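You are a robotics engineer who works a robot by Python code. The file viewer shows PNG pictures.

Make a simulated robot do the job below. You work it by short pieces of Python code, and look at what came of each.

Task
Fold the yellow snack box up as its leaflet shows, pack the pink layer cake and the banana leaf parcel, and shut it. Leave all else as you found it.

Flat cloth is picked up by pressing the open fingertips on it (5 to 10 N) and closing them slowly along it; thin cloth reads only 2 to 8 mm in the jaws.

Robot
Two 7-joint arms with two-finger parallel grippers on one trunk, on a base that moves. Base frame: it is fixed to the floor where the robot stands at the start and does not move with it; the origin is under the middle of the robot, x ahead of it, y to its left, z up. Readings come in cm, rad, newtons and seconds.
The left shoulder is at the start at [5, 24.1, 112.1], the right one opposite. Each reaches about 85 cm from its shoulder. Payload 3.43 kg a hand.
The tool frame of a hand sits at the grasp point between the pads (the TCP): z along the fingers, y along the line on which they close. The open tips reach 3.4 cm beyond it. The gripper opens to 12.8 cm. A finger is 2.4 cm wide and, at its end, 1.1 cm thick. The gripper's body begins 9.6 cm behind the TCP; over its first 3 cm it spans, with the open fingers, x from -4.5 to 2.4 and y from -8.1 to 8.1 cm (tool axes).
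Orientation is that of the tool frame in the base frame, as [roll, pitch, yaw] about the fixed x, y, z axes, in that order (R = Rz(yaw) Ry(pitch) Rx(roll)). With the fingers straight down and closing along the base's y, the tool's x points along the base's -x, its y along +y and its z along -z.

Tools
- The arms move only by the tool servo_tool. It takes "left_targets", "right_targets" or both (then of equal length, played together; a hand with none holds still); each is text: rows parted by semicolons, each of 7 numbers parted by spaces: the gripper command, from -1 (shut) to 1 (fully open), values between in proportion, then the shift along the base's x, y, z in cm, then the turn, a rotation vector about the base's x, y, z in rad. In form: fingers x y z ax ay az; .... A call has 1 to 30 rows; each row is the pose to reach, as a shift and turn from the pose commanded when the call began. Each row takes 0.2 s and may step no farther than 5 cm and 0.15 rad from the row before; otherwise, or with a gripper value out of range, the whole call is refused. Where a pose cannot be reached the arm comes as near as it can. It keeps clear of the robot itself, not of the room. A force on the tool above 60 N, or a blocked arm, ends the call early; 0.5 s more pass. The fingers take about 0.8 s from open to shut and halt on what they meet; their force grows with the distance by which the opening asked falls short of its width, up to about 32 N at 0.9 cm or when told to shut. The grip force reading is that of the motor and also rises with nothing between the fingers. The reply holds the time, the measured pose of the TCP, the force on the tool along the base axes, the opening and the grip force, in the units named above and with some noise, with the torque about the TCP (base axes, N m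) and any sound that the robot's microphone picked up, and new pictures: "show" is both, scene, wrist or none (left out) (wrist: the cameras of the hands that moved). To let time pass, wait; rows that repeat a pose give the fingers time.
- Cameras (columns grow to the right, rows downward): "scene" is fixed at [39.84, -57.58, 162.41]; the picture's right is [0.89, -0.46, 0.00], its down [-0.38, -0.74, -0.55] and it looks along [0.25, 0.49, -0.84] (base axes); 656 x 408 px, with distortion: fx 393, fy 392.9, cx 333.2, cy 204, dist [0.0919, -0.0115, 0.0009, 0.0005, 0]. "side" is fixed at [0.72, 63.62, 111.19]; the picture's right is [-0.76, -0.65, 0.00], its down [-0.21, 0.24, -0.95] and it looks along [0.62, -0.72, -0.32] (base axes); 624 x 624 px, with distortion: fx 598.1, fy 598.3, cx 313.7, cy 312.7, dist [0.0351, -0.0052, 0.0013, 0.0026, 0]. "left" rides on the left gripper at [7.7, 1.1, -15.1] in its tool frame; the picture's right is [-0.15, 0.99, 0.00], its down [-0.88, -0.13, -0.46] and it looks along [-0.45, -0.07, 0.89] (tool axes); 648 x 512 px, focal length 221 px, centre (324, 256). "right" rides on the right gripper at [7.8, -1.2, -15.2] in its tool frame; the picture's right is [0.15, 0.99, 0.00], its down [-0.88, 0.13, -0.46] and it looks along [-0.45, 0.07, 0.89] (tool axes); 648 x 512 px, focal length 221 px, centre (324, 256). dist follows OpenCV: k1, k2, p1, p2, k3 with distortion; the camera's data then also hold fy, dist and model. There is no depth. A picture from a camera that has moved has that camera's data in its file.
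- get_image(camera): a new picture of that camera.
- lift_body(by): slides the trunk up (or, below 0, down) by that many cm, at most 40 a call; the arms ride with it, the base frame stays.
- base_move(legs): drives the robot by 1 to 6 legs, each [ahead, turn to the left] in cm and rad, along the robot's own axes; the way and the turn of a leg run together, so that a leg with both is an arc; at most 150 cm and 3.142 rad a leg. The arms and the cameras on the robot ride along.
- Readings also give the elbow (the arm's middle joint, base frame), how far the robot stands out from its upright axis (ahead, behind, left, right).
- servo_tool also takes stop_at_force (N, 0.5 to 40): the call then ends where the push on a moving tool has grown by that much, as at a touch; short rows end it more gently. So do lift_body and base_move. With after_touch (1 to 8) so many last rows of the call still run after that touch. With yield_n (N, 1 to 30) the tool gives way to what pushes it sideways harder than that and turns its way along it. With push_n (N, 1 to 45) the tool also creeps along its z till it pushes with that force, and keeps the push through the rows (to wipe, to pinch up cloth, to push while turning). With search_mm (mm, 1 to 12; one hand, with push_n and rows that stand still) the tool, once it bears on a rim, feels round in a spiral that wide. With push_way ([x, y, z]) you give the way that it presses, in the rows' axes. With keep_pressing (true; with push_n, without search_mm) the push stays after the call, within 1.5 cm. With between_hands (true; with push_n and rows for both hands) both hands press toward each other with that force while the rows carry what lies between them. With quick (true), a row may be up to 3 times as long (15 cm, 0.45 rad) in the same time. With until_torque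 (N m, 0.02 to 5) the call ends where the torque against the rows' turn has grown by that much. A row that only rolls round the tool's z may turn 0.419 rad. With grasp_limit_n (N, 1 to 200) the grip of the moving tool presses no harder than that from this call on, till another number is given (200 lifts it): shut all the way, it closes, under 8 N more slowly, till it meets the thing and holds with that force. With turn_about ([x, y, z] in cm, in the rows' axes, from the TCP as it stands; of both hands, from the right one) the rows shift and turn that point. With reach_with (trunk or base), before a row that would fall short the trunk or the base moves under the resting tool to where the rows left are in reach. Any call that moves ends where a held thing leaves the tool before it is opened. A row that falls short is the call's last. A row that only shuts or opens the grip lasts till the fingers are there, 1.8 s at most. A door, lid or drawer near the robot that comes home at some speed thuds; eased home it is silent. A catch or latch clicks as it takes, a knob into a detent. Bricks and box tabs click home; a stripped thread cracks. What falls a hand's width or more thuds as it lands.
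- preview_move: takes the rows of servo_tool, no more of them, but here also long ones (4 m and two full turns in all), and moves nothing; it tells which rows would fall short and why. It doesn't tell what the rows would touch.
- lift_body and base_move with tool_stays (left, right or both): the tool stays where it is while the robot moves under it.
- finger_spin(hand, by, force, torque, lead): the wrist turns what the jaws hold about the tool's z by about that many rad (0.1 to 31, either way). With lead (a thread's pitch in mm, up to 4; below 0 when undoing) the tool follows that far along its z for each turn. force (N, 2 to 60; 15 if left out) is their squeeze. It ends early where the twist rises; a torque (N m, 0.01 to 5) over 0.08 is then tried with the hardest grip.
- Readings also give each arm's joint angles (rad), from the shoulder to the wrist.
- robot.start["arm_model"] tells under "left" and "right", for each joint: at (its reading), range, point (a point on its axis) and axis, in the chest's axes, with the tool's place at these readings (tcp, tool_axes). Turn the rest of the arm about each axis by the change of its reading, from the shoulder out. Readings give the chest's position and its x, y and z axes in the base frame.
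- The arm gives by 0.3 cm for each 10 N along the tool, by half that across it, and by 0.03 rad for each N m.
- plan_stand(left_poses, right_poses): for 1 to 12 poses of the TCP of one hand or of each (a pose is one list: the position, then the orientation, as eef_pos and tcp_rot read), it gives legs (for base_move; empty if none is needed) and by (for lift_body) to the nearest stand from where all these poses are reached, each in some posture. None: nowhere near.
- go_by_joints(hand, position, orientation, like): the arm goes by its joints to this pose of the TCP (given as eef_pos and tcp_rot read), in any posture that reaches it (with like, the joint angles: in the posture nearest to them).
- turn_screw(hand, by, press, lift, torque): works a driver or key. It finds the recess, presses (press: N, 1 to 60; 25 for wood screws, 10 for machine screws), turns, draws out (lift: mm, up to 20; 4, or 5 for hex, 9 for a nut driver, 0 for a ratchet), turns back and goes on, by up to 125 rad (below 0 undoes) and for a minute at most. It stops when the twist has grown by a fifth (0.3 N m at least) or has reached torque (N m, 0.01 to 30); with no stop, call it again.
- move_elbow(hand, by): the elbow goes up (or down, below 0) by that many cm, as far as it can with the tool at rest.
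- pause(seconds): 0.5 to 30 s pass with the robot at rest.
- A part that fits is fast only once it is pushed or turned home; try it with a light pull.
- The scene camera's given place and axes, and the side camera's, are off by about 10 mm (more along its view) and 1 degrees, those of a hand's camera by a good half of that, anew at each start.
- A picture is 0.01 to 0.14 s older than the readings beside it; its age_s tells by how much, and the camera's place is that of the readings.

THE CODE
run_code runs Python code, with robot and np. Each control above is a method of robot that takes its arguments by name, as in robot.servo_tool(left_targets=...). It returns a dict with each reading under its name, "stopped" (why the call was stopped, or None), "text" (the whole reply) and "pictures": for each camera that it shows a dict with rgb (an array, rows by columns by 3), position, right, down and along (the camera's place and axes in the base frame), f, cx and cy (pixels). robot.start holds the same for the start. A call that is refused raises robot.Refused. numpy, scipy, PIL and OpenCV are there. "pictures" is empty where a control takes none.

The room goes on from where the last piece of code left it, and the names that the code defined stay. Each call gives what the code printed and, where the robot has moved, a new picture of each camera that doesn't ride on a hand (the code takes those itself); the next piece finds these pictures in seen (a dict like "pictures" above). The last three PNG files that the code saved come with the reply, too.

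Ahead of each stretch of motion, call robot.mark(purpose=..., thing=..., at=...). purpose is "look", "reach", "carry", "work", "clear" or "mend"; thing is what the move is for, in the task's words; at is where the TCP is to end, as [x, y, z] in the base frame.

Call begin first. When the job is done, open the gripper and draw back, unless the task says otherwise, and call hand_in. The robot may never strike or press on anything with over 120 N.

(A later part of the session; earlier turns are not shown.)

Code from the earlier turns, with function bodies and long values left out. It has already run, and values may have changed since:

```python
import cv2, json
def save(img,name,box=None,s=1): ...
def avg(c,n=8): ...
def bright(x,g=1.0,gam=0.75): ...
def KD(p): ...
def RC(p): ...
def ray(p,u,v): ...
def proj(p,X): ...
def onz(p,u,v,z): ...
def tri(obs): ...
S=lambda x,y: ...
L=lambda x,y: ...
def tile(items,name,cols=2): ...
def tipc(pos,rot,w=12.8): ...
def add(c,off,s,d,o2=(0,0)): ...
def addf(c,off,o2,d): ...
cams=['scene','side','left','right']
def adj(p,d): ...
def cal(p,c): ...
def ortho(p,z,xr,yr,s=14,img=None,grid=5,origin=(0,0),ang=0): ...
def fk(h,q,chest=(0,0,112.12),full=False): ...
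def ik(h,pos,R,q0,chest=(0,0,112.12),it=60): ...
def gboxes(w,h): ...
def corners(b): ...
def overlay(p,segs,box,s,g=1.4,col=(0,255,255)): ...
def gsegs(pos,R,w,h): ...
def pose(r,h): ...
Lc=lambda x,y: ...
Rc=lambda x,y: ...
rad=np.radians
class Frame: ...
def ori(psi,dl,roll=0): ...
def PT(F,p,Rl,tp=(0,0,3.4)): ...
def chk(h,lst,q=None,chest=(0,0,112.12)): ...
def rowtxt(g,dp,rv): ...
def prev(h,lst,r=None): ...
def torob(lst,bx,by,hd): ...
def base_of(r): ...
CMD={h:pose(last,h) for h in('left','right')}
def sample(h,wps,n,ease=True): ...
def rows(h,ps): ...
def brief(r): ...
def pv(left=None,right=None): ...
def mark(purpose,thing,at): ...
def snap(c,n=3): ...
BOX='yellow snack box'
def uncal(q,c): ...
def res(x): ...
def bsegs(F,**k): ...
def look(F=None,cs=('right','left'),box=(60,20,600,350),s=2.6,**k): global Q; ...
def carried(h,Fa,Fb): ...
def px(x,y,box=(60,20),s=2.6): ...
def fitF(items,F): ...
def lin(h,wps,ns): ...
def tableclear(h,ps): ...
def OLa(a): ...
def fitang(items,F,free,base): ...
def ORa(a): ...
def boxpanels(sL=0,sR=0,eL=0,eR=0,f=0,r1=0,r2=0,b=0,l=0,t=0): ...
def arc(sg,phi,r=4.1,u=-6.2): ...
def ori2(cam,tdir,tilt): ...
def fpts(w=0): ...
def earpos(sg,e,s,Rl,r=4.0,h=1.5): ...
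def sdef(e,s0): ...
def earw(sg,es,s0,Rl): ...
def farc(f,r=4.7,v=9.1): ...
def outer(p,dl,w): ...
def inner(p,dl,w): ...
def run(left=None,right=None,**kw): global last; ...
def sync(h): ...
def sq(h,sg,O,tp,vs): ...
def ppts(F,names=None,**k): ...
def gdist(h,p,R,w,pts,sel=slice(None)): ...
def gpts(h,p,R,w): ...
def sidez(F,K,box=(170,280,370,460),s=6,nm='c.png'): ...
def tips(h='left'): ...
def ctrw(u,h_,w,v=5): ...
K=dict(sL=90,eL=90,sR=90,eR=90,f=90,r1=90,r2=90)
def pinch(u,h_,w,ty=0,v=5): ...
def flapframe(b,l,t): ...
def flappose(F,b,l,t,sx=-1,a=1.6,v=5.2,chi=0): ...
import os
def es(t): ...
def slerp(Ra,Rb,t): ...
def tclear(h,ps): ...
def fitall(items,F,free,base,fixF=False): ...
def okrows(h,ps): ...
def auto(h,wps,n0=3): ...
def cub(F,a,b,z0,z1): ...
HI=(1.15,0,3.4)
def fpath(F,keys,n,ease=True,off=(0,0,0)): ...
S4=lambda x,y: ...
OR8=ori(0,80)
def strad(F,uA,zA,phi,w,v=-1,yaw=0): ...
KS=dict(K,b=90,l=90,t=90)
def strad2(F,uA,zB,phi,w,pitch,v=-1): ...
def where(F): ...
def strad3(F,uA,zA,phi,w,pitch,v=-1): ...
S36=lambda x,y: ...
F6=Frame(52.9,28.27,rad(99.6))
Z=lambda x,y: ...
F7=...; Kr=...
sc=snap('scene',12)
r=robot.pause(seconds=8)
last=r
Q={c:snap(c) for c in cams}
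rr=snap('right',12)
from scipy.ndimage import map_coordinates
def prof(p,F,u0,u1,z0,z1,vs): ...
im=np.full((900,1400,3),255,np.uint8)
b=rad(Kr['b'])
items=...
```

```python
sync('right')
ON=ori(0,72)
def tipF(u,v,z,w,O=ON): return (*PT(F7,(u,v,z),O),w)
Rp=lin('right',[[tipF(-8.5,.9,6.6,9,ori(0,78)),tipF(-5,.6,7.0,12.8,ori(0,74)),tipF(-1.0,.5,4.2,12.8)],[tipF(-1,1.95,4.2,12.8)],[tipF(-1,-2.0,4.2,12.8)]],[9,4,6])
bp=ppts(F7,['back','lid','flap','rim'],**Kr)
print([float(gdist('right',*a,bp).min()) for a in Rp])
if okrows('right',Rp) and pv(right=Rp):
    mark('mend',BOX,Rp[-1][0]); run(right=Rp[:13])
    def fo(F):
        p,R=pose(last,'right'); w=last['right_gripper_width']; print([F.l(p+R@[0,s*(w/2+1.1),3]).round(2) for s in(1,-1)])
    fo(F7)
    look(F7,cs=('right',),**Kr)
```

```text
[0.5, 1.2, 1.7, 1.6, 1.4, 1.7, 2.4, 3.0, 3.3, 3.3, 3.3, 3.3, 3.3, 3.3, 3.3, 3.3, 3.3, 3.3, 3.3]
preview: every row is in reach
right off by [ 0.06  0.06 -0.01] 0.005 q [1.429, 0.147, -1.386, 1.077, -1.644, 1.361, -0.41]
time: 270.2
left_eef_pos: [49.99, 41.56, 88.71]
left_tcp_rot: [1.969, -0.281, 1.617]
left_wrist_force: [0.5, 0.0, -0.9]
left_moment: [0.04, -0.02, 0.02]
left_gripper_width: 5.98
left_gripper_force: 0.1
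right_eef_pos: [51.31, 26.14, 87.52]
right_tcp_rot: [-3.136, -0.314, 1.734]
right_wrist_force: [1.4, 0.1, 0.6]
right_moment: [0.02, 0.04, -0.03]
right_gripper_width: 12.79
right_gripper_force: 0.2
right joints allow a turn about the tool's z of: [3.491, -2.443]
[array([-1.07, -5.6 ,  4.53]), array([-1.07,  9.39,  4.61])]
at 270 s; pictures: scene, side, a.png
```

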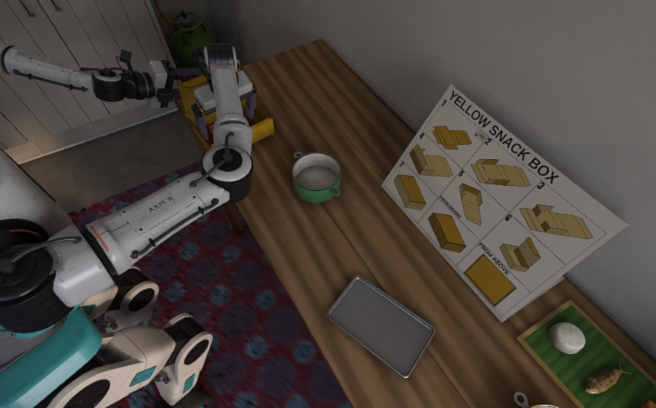

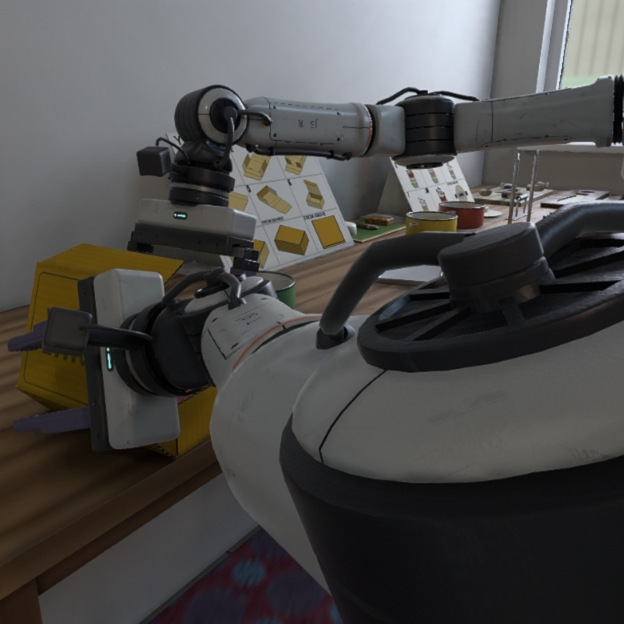

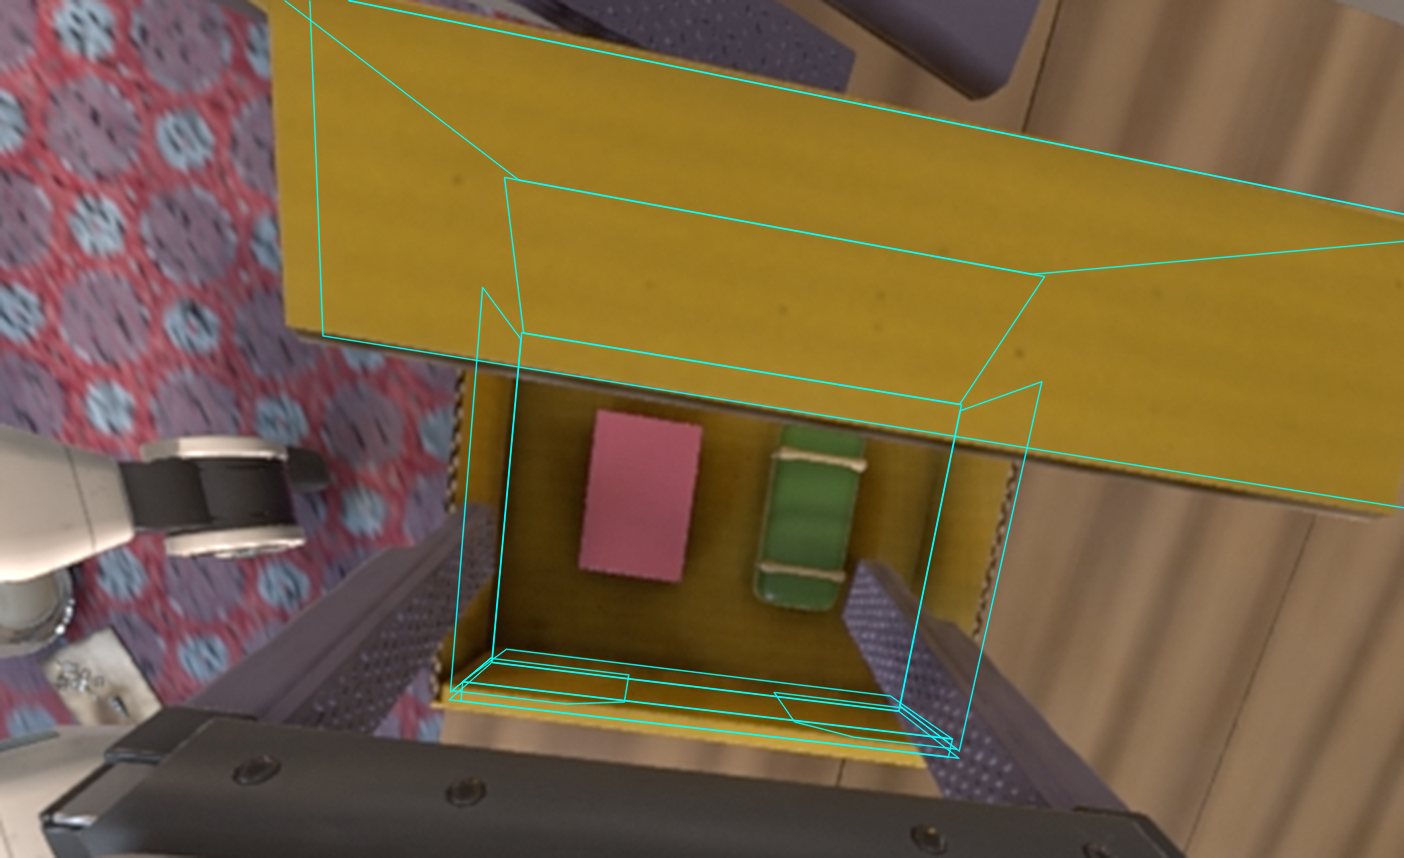

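```python
Rp=lin('right',[[tipF(-1,-2.5,4.2,12.8)],[tipF(-1.3,-1.3,5.5,12.8),tipF(-5,-.6,7.2,11,ori(0,74)),tipF(-9.3,-.4,6.3,8,ori(0,78)),(*PT(F7,(-7.9,-.4,3.9),OR8,HI),7)]],[6,11])
if okrows('right',Rp) and pv(right=Rp):
    mark('mend',BOX,Rp[-1][0]); run(right=Rp); sync('right')
    look(F7,**Kr); sidez(F7,Kr,(0,180,330,480),3.6)
```

```text
preview: every row is in reach
right off by [-0.   -0.07 -0.12] 0.003 q [1.456, 0.258, -1.422, 1.114, -1.641, 1.471, -0.473]
time: 274.1
left_eef_pos: [50.0, 41.56, 88.72]
left_tcp_rot: [1.969, -0.281, 1.617]
left_wrist_force: [0.6, -1.8, 0.2]
left_moment: [-0.02, -0.02, 0.03]
left_gripper_width: 5.98
left_gripper_force: 0.0
right_eef_pos: [54.81, 18.92, 87.03]
right_tcp_rot: [-3.139, -0.176, 1.735]
right_wrist_force: [-0.1, 0.7, -0.5]
right_moment: [0.04, 0.02, -0.01]
right_gripper_width: 9.69
right_gripper_force: 0.2
right joints allow a turn about the tool's z of: [3.491, -2.443]
at 275 s; pictures: scene, side, a.png, b.png, c.png
```

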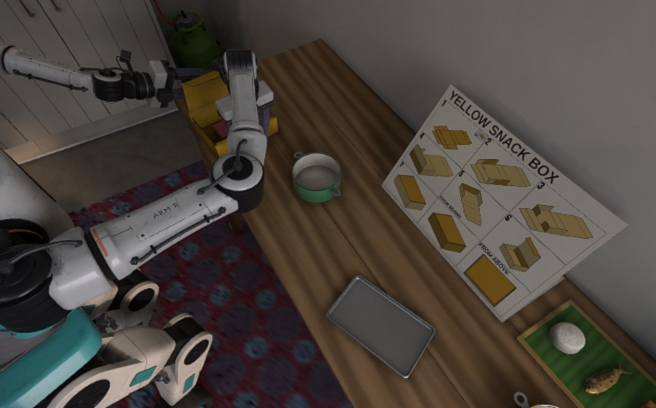

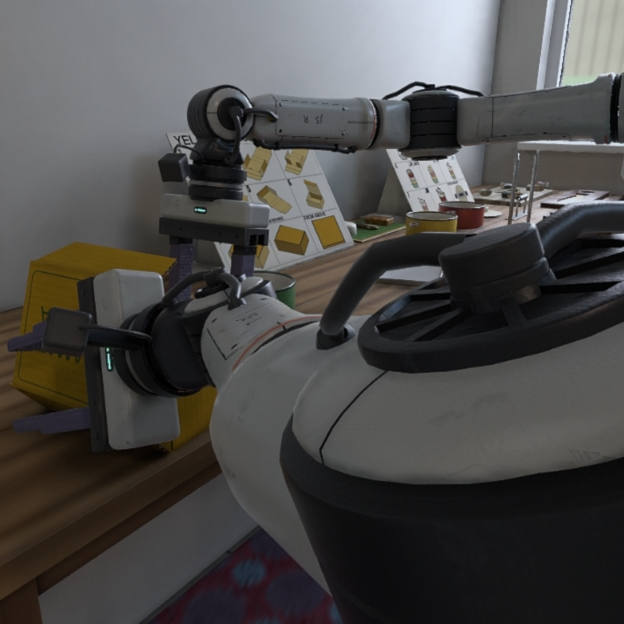

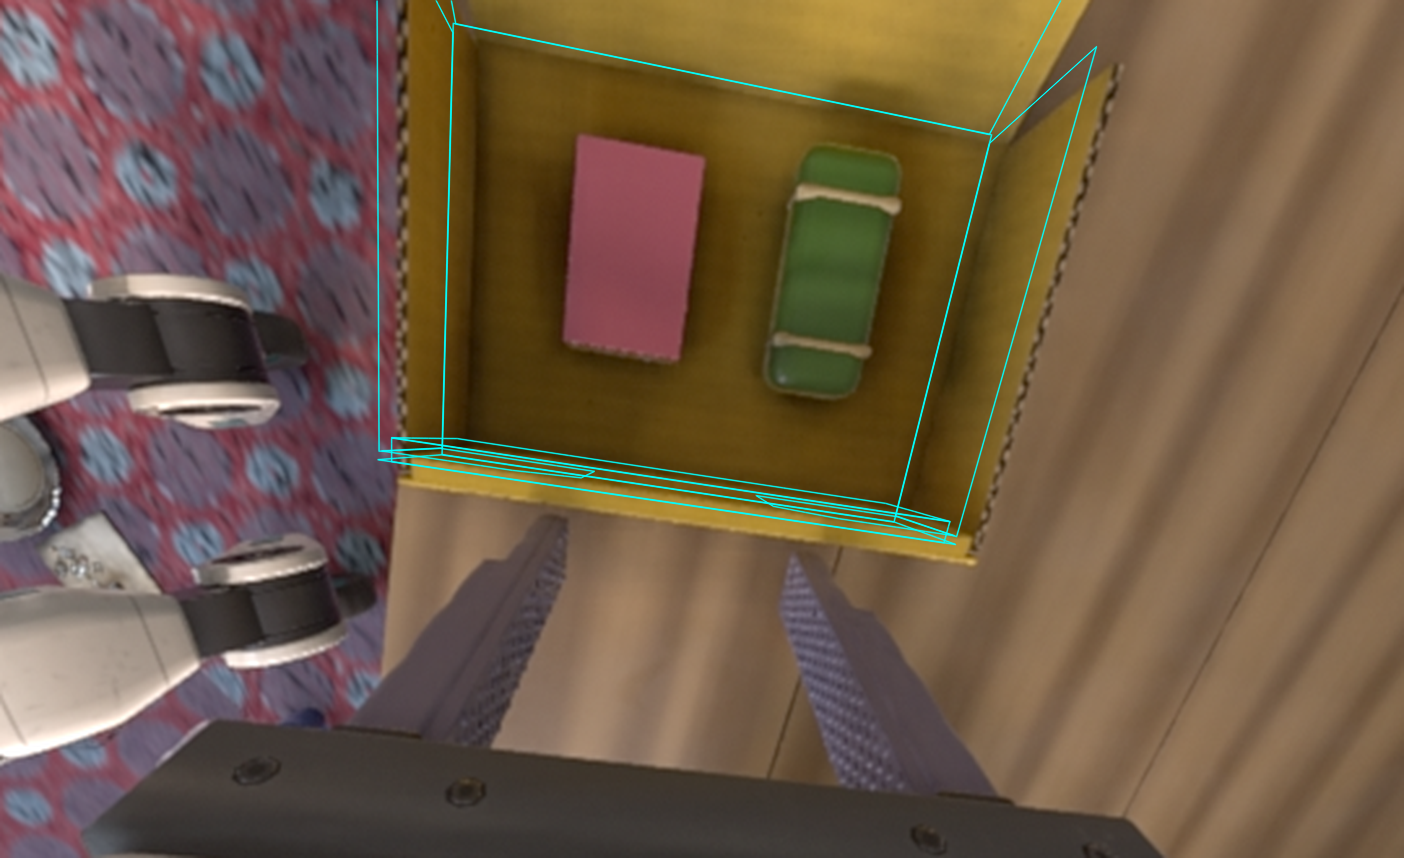

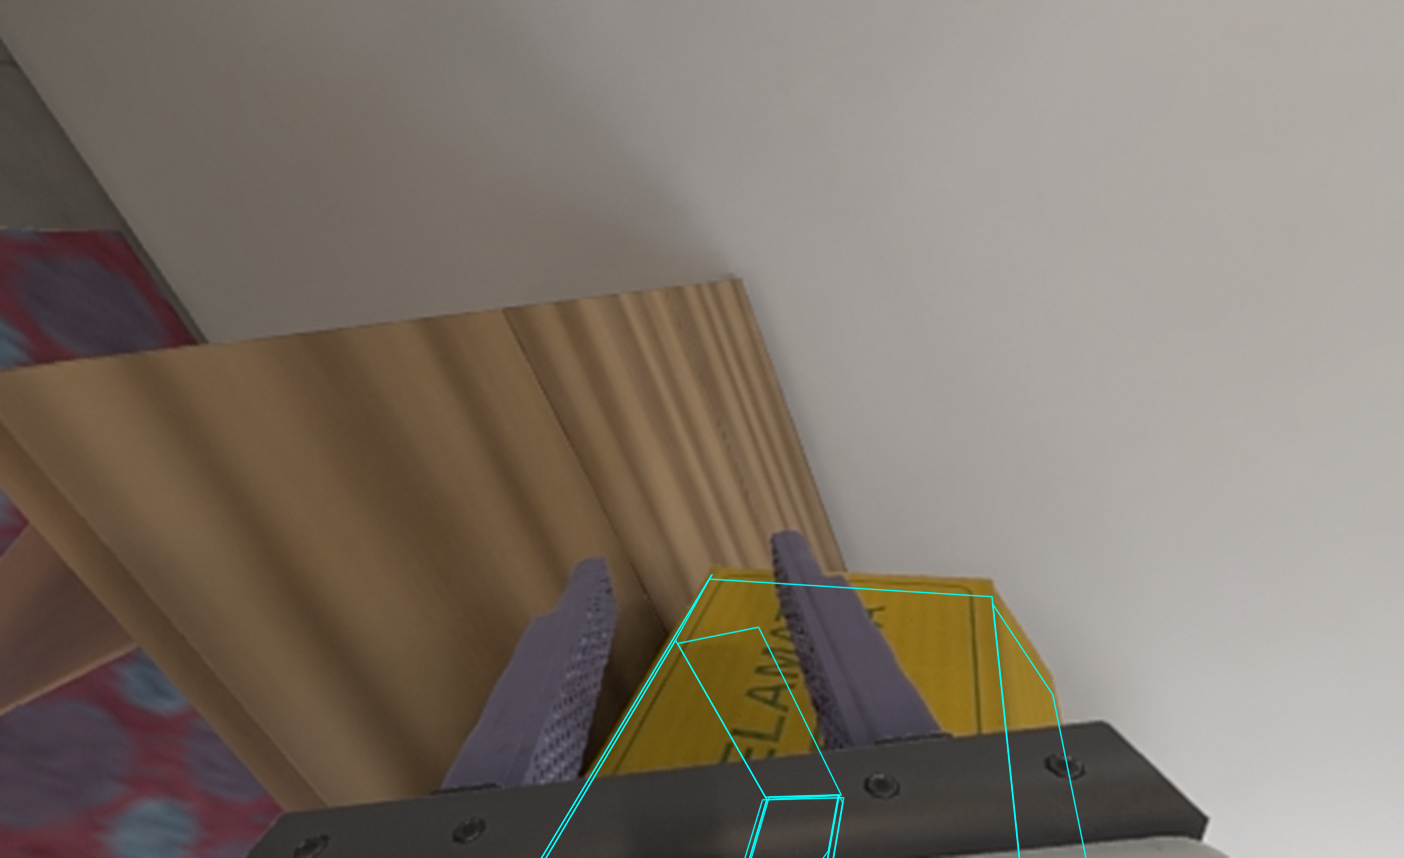

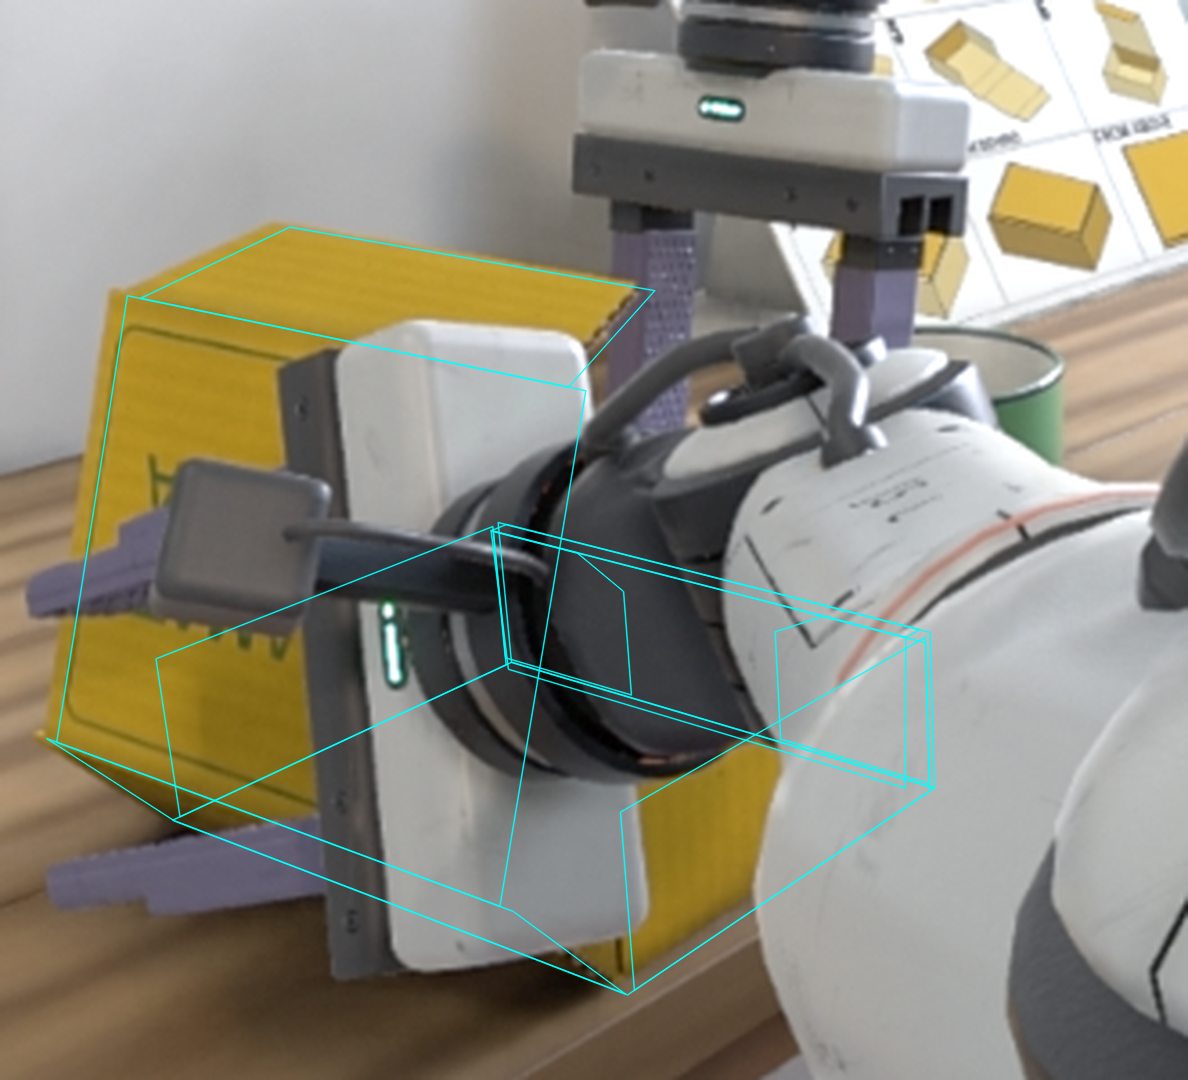

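```python
F8,_=fitall([('right',(399,481),'front',2),('right',(976,563),'front',3),('right',(1119,66),'sR',2),('right',(1010,148),'floor',1),('side',S36(36,733),'back',3),('side',S36(111,289),'lid',3)],F7,[],Kr)
rr=snap('right',12)
def plots(rr,F):
    im=np.full((900,1400,3),255,np.uint8)
    for i,(n,*a) in enumerate(items):
        for j,sg in enumerate((1,-1)):
            vs=np.linspace(8.5,9.9,141); P=prof(rr,F,*a,sg*vs)
            x0,y0=j*700,i*225
            for g in np.arange(8.6,9.9,.1): cv2.line(im,(int(x0+(g-8.5)*480),y0+15),(int(x0+(g-8.5)*480),y0+215),(220,220,220),1); cv2.putText(im,'%.1f'%g,(int(x0+(g-8.5)*480)-10,y0+222),0,.35,(0,0,0),1)
            for k,c in enumerate([(255,0,0),(0,160,0),(0,0,255)]): cv2.polylines(im,[np.stack([x0+(vs-8.5)*480,y0+210-P[:,k]],1).astype(np.int32)],False,c,1,cv2.LINE_AA)
            cv2.putText(im,n+(' near' if sg>0 else ' far'),(x0+5,y0+14),0,.5,(0,0,0),1)
    save(im,'a.png')
plots(rr,F8)
```

```text
[53.663 28.207 80.1  ] 99.7 {} res [ 2.5 -1.6  0.1 -2.4 -0.2  0.1 -0.4  0.4  1.3 -1.2  2.5  0.3]
at 275 s; pictures: a.png
```

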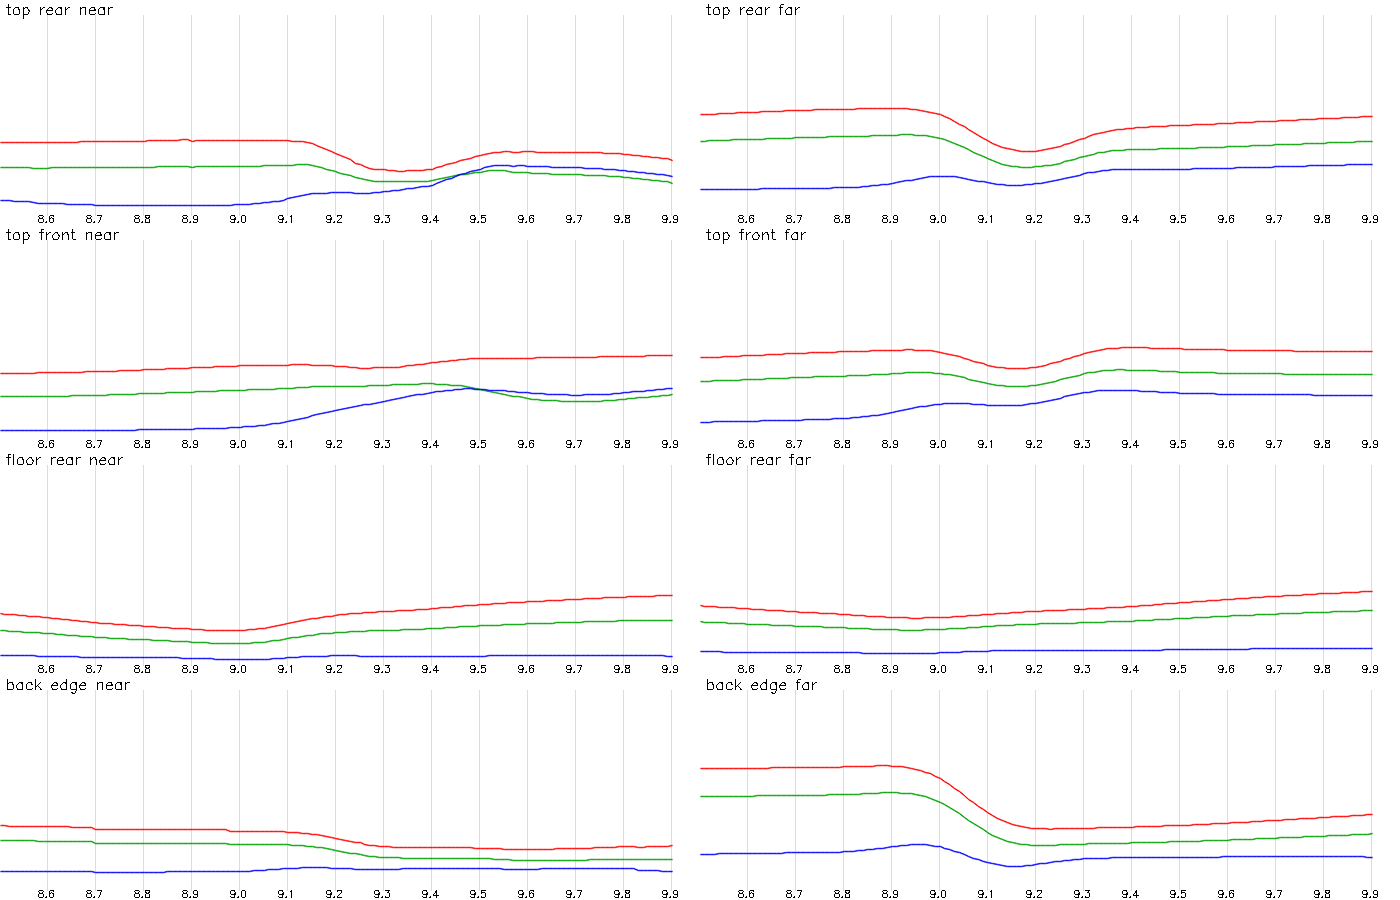

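```python
F8=Frame(53.62,28.15,rad(99.7))
sync('left')
Lp=sample('left',[strad3(F8,10.2,4.0,68,6,22),strad3(F8,7.2,4.8,62,6,22)],8)
Rp=sample('right',[(*PT(F8,(-7.4,0,2.2),OR8,HI),8),(*PT(F8,(-7.0,0,1.5),OR8,HI),8)],4); Rp+=[Rp[-1]]*4
if pv(Lp,Rp):
    mark('mend',BOX,Lp[-1][0]); run(Lp,Rp,grasp_limit_n=200); where(F8)
    Lp=sample('left',[strad3(F8,4.2,4.1,62,6,22)],12,ease=False)
    run(Lp,stop_at_force=20); where(F8)
look(None); sidez(None,KS,(0,180,330,480),3.6)
```

```text
preview: every row is in reach
left off by [-0.41  0.03 -0.1 ] 0.007 q [1.262, 0.724, -1.667, 1.916, 0.005, -0.96, -0.518]
right off by [-0.01 -0.01  0.06] 0.005 q [1.428, 0.223, -1.438, 1.051, -1.656, 1.438, -0.508]
time: 277.4
left_eef_pos: [51.12, 34.77, 89.05]
left_tcp_rot: [2.0, -0.457, 1.546]
left_wrist_force: [-0.5, 2.2, 0.5]
left_moment: [0.08, 0.03, 0.0]
left_gripper_width: 6.02
left_gripper_force: 0.7
right_eef_pos: [55.08, 19.54, 84.81]
right_tcp_rot: [-3.14, -0.171, 1.743]
right_wrist_force: [0.7, -2.7, -0.8]
right_moment: [-0.06, 0.0, 0.0]
right_gripper_width: 8.02
right_gripper_force: 0.0
left joints allow a turn about the tool's z of: [3.316, -4.363]
right joints allow a turn about the tool's z of: [3.491, -2.443]
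R hi [-7.021  0.022  1.555] L tips lower edges [array([ 4.48, -2.59,  9.61]), array([ 7.33, -0.6 ,  4.69])]
left off by [-0.37  1.79  0.36] 0.051 q [1.251, 0.66, -1.663, 1.902, -0.003, -1.045, -0.538]
time: 280.4
left_eef_pos: [51.67, 33.58, 88.81]
left_tcp_rot: [2.006, -0.494, 1.566]
left_wrist_force: [-2.3, 1.7, 0.2]
left_moment: [0.08, 0.0, -0.02]
left_gripper_width: 5.99
left_gripper_force: 0.6
right_eef_pos: [55.38, 18.89, 84.53]
right_tcp_rot: [-3.14, -0.14, 1.742]
right_wrist_force: [0.3, -2.2, -0.7]
right_moment: [-0.07, -0.04, 0.03]
right_gripper_width: 8.02
right_gripper_force: 0.1
left joints allow a turn about the tool's z of: [3.316, -4.189]
stopped in row 12 (left hand): the force on the tool changed by as much as was asked; the commanded pose now lies on the row's line, as far along as the tool got
R hi [-7.811 -0.166  1.224] L tips lower edges [array([ 3.29, -2.98,  9.27]), array([ 6.26, -0.94,  4.49])]
at 281 s; pictures: scene, side, a.png, b.png, c.png
```

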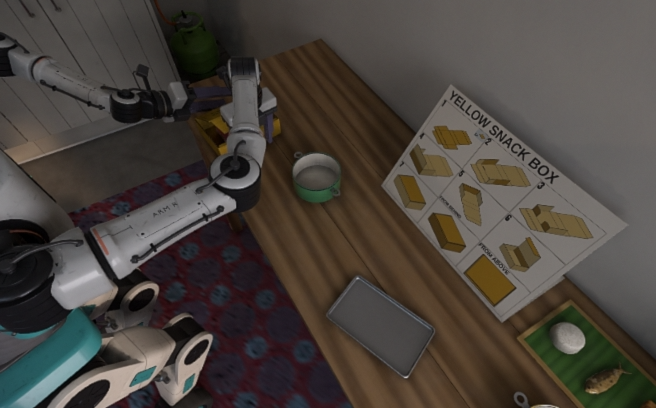

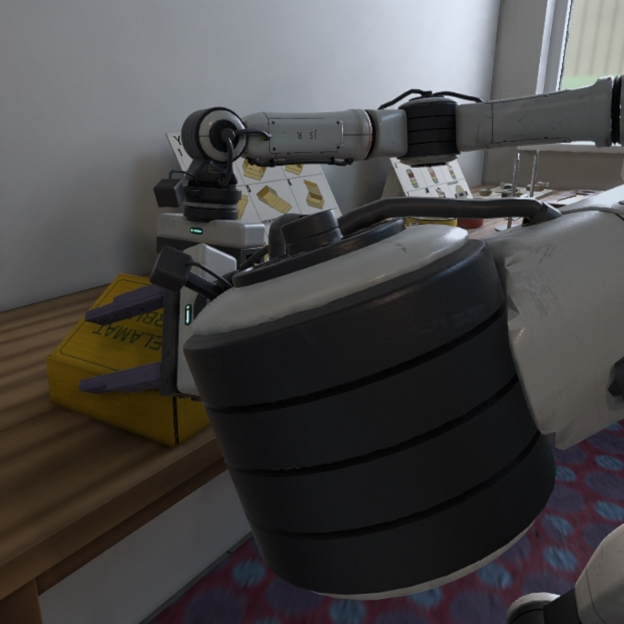

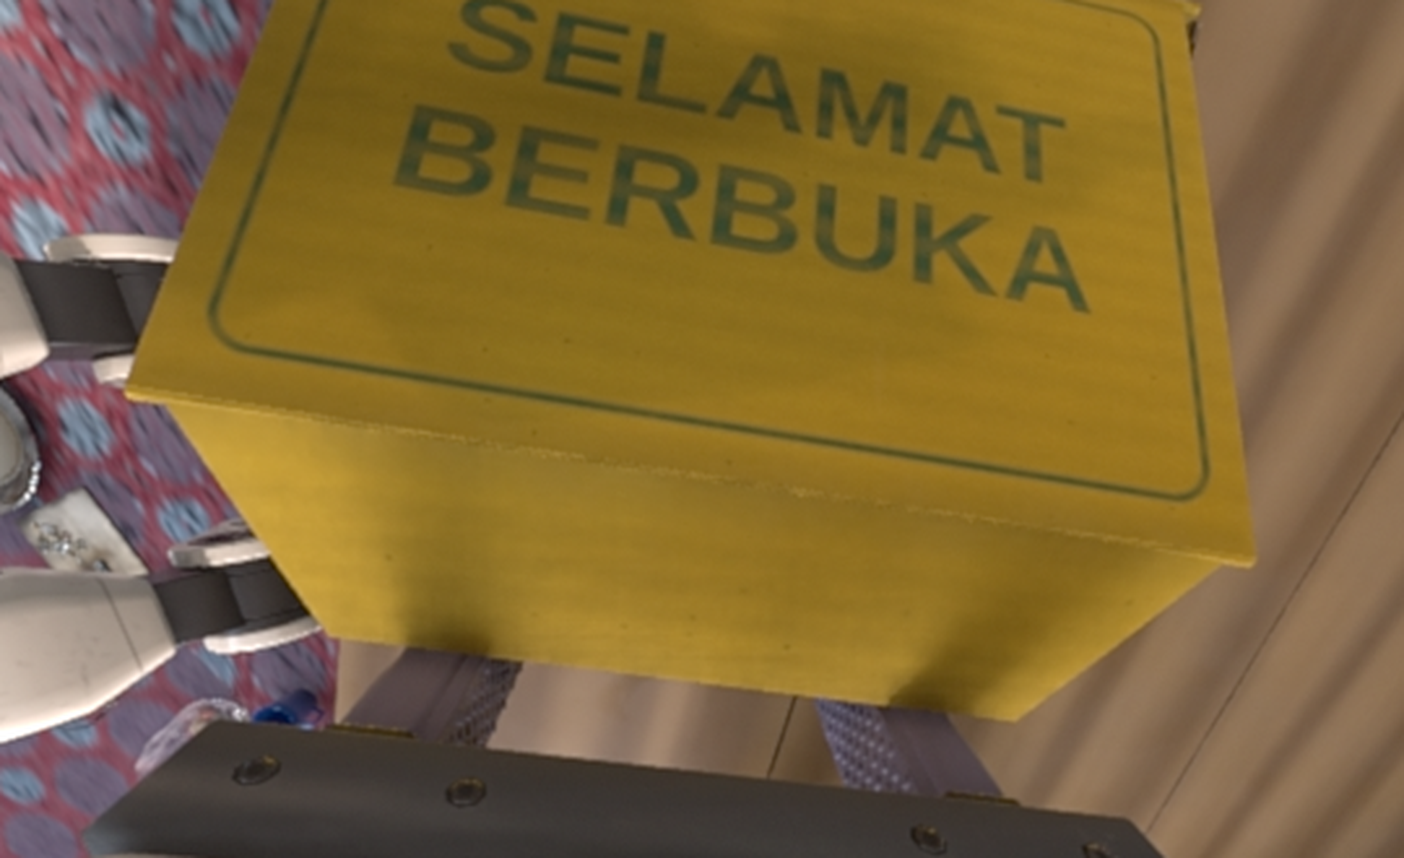

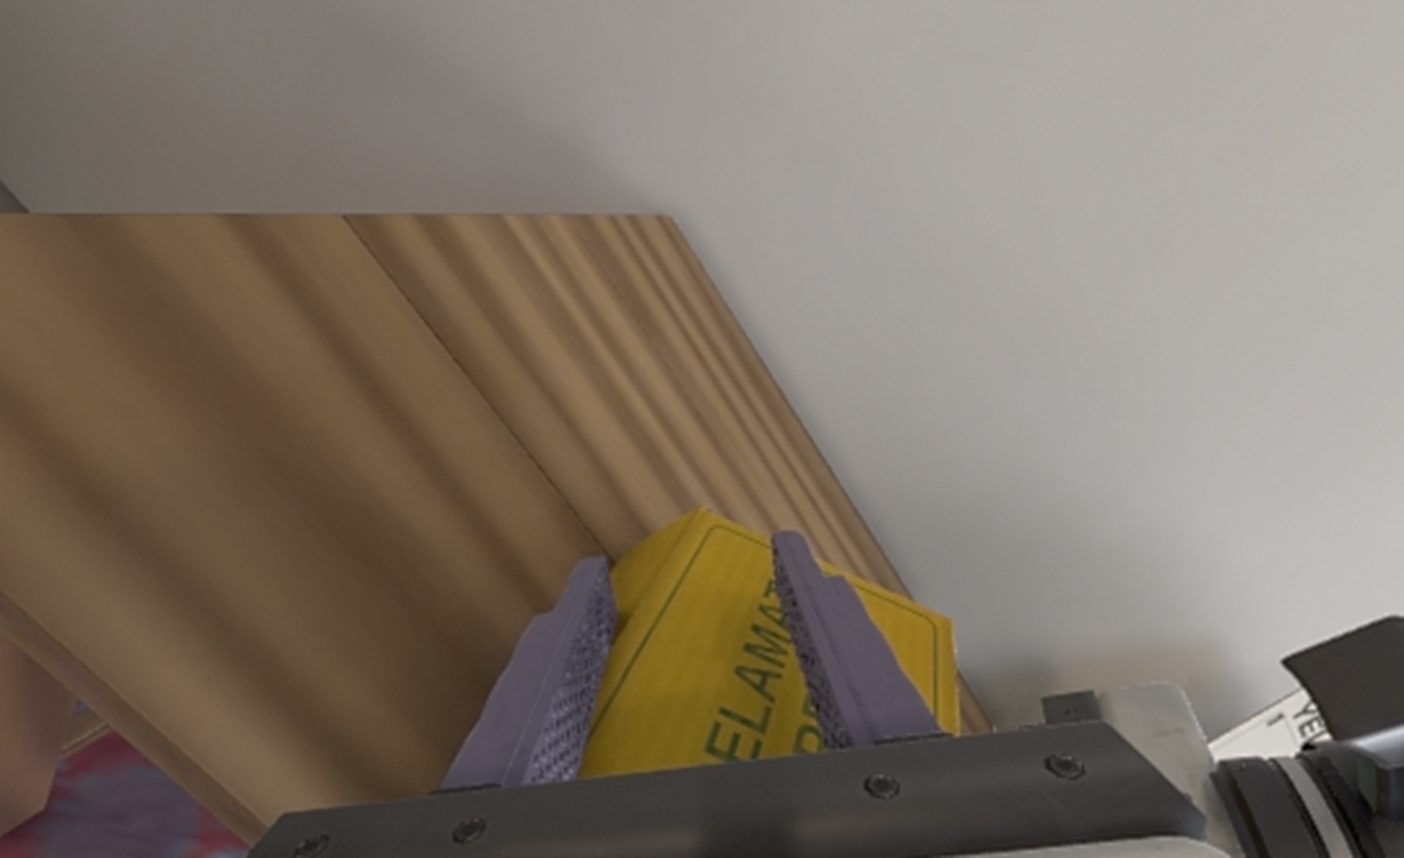

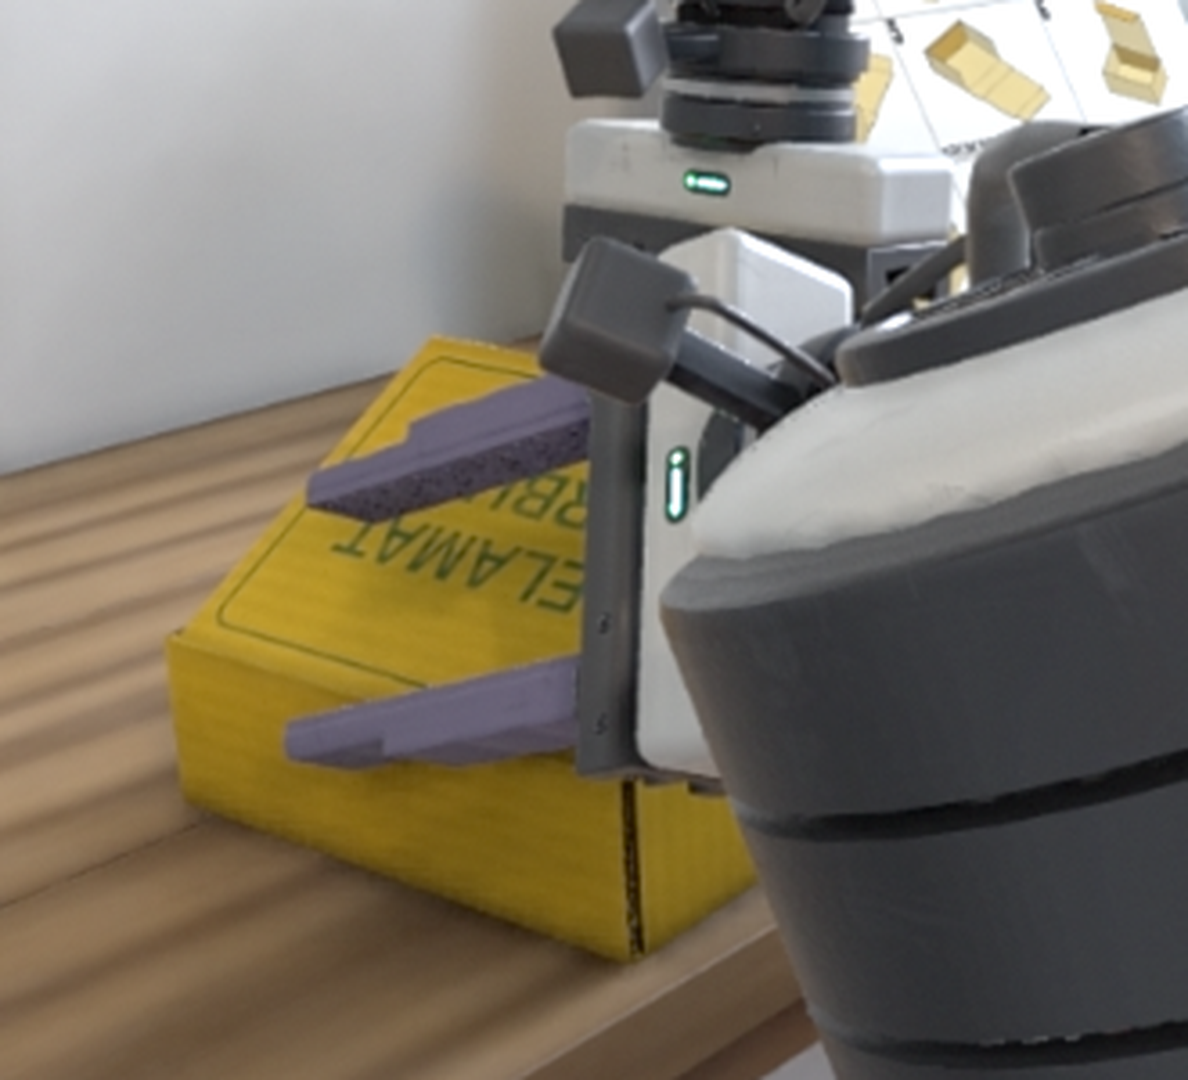

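```python
F9=Frame(53.8,27.45,rad(99.7))
sync('right')
Lp=sample('left',[strad3(F9,9.3,3.9,66,6,22)],6)
Rp=sample('right',[(*PT(F9,(-7.6,0,2.5),OR8,HI),8),(*PT(F9,(-8.8,0,12),ori(0,75),HI),6),(*PT(F9,(-6,0,17.6),ori(0,72),HI),5),(*PT(F9,(-2.5,0,18.2),ori(0,72),HI),5)],11)
Rp=[(*CMD['right'],8)]*4+Rp; Lp+=[Lp[-1]]*9
if okrows('right',Rp) and pv(Lp,Rp):
    mark('mend',BOX,Rp[-1][0]); run(Lp,Rp); where(F9); sync('right')
    r=robot.pause(seconds=2); last=r; print(r['left_mean force'])
    Kx=dict(K,b=63,l=58.6,t=53.6)
    look(F9,**Kx); sidez(F9,Kx,(0,180,330,480),3.6)
```

```text
preview: every row is in reach
left off by [ 0.16 -0.06  0.  ] 0.008 q [1.22, 0.752, -1.627, 1.887, -0.002, -0.894, -0.468]
right off by [-0.05 -0.07  0.09] 0.003 q [1.658, 0.18, -1.29, 0.972, -1.51, 1.587, -0.503]
time: 284.1
left_eef_pos: [51.48, 36.28, 88.27]
left_tcp_rot: [1.988, -0.379, 1.572]
left_wrist_force: [-0.2, 0.9, -0.1]
left_moment: [-0.01, -0.04, -0.01]
left_gripper_width: 5.98
left_gripper_force: 0.0
right_eef_pos: [54.53, 22.8, 101.27]
right_tcp_rot: [-3.14, -0.317, 1.74]
right_wrist_force: [0.1, -0.1, 0.4]
right_moment: [0.02, -0.01, 0.0]
right_gripper_width: 4.91
right_gripper_force: 0.1
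left joints allow a turn about the tool's z of: [3.316, -4.363]
right joints allow a turn about the tool's z of: [3.491, -2.443]
R hi [-2.554  0.069 18.298] L tips lower edges [array([ 6.78, -3.19,  8.99]), array([ 9.18, -1.14,  3.91])]
[-0.06, 0.42, -0.02]
at 286 s; pictures: scene, side, a.png, b.png, c.png
```

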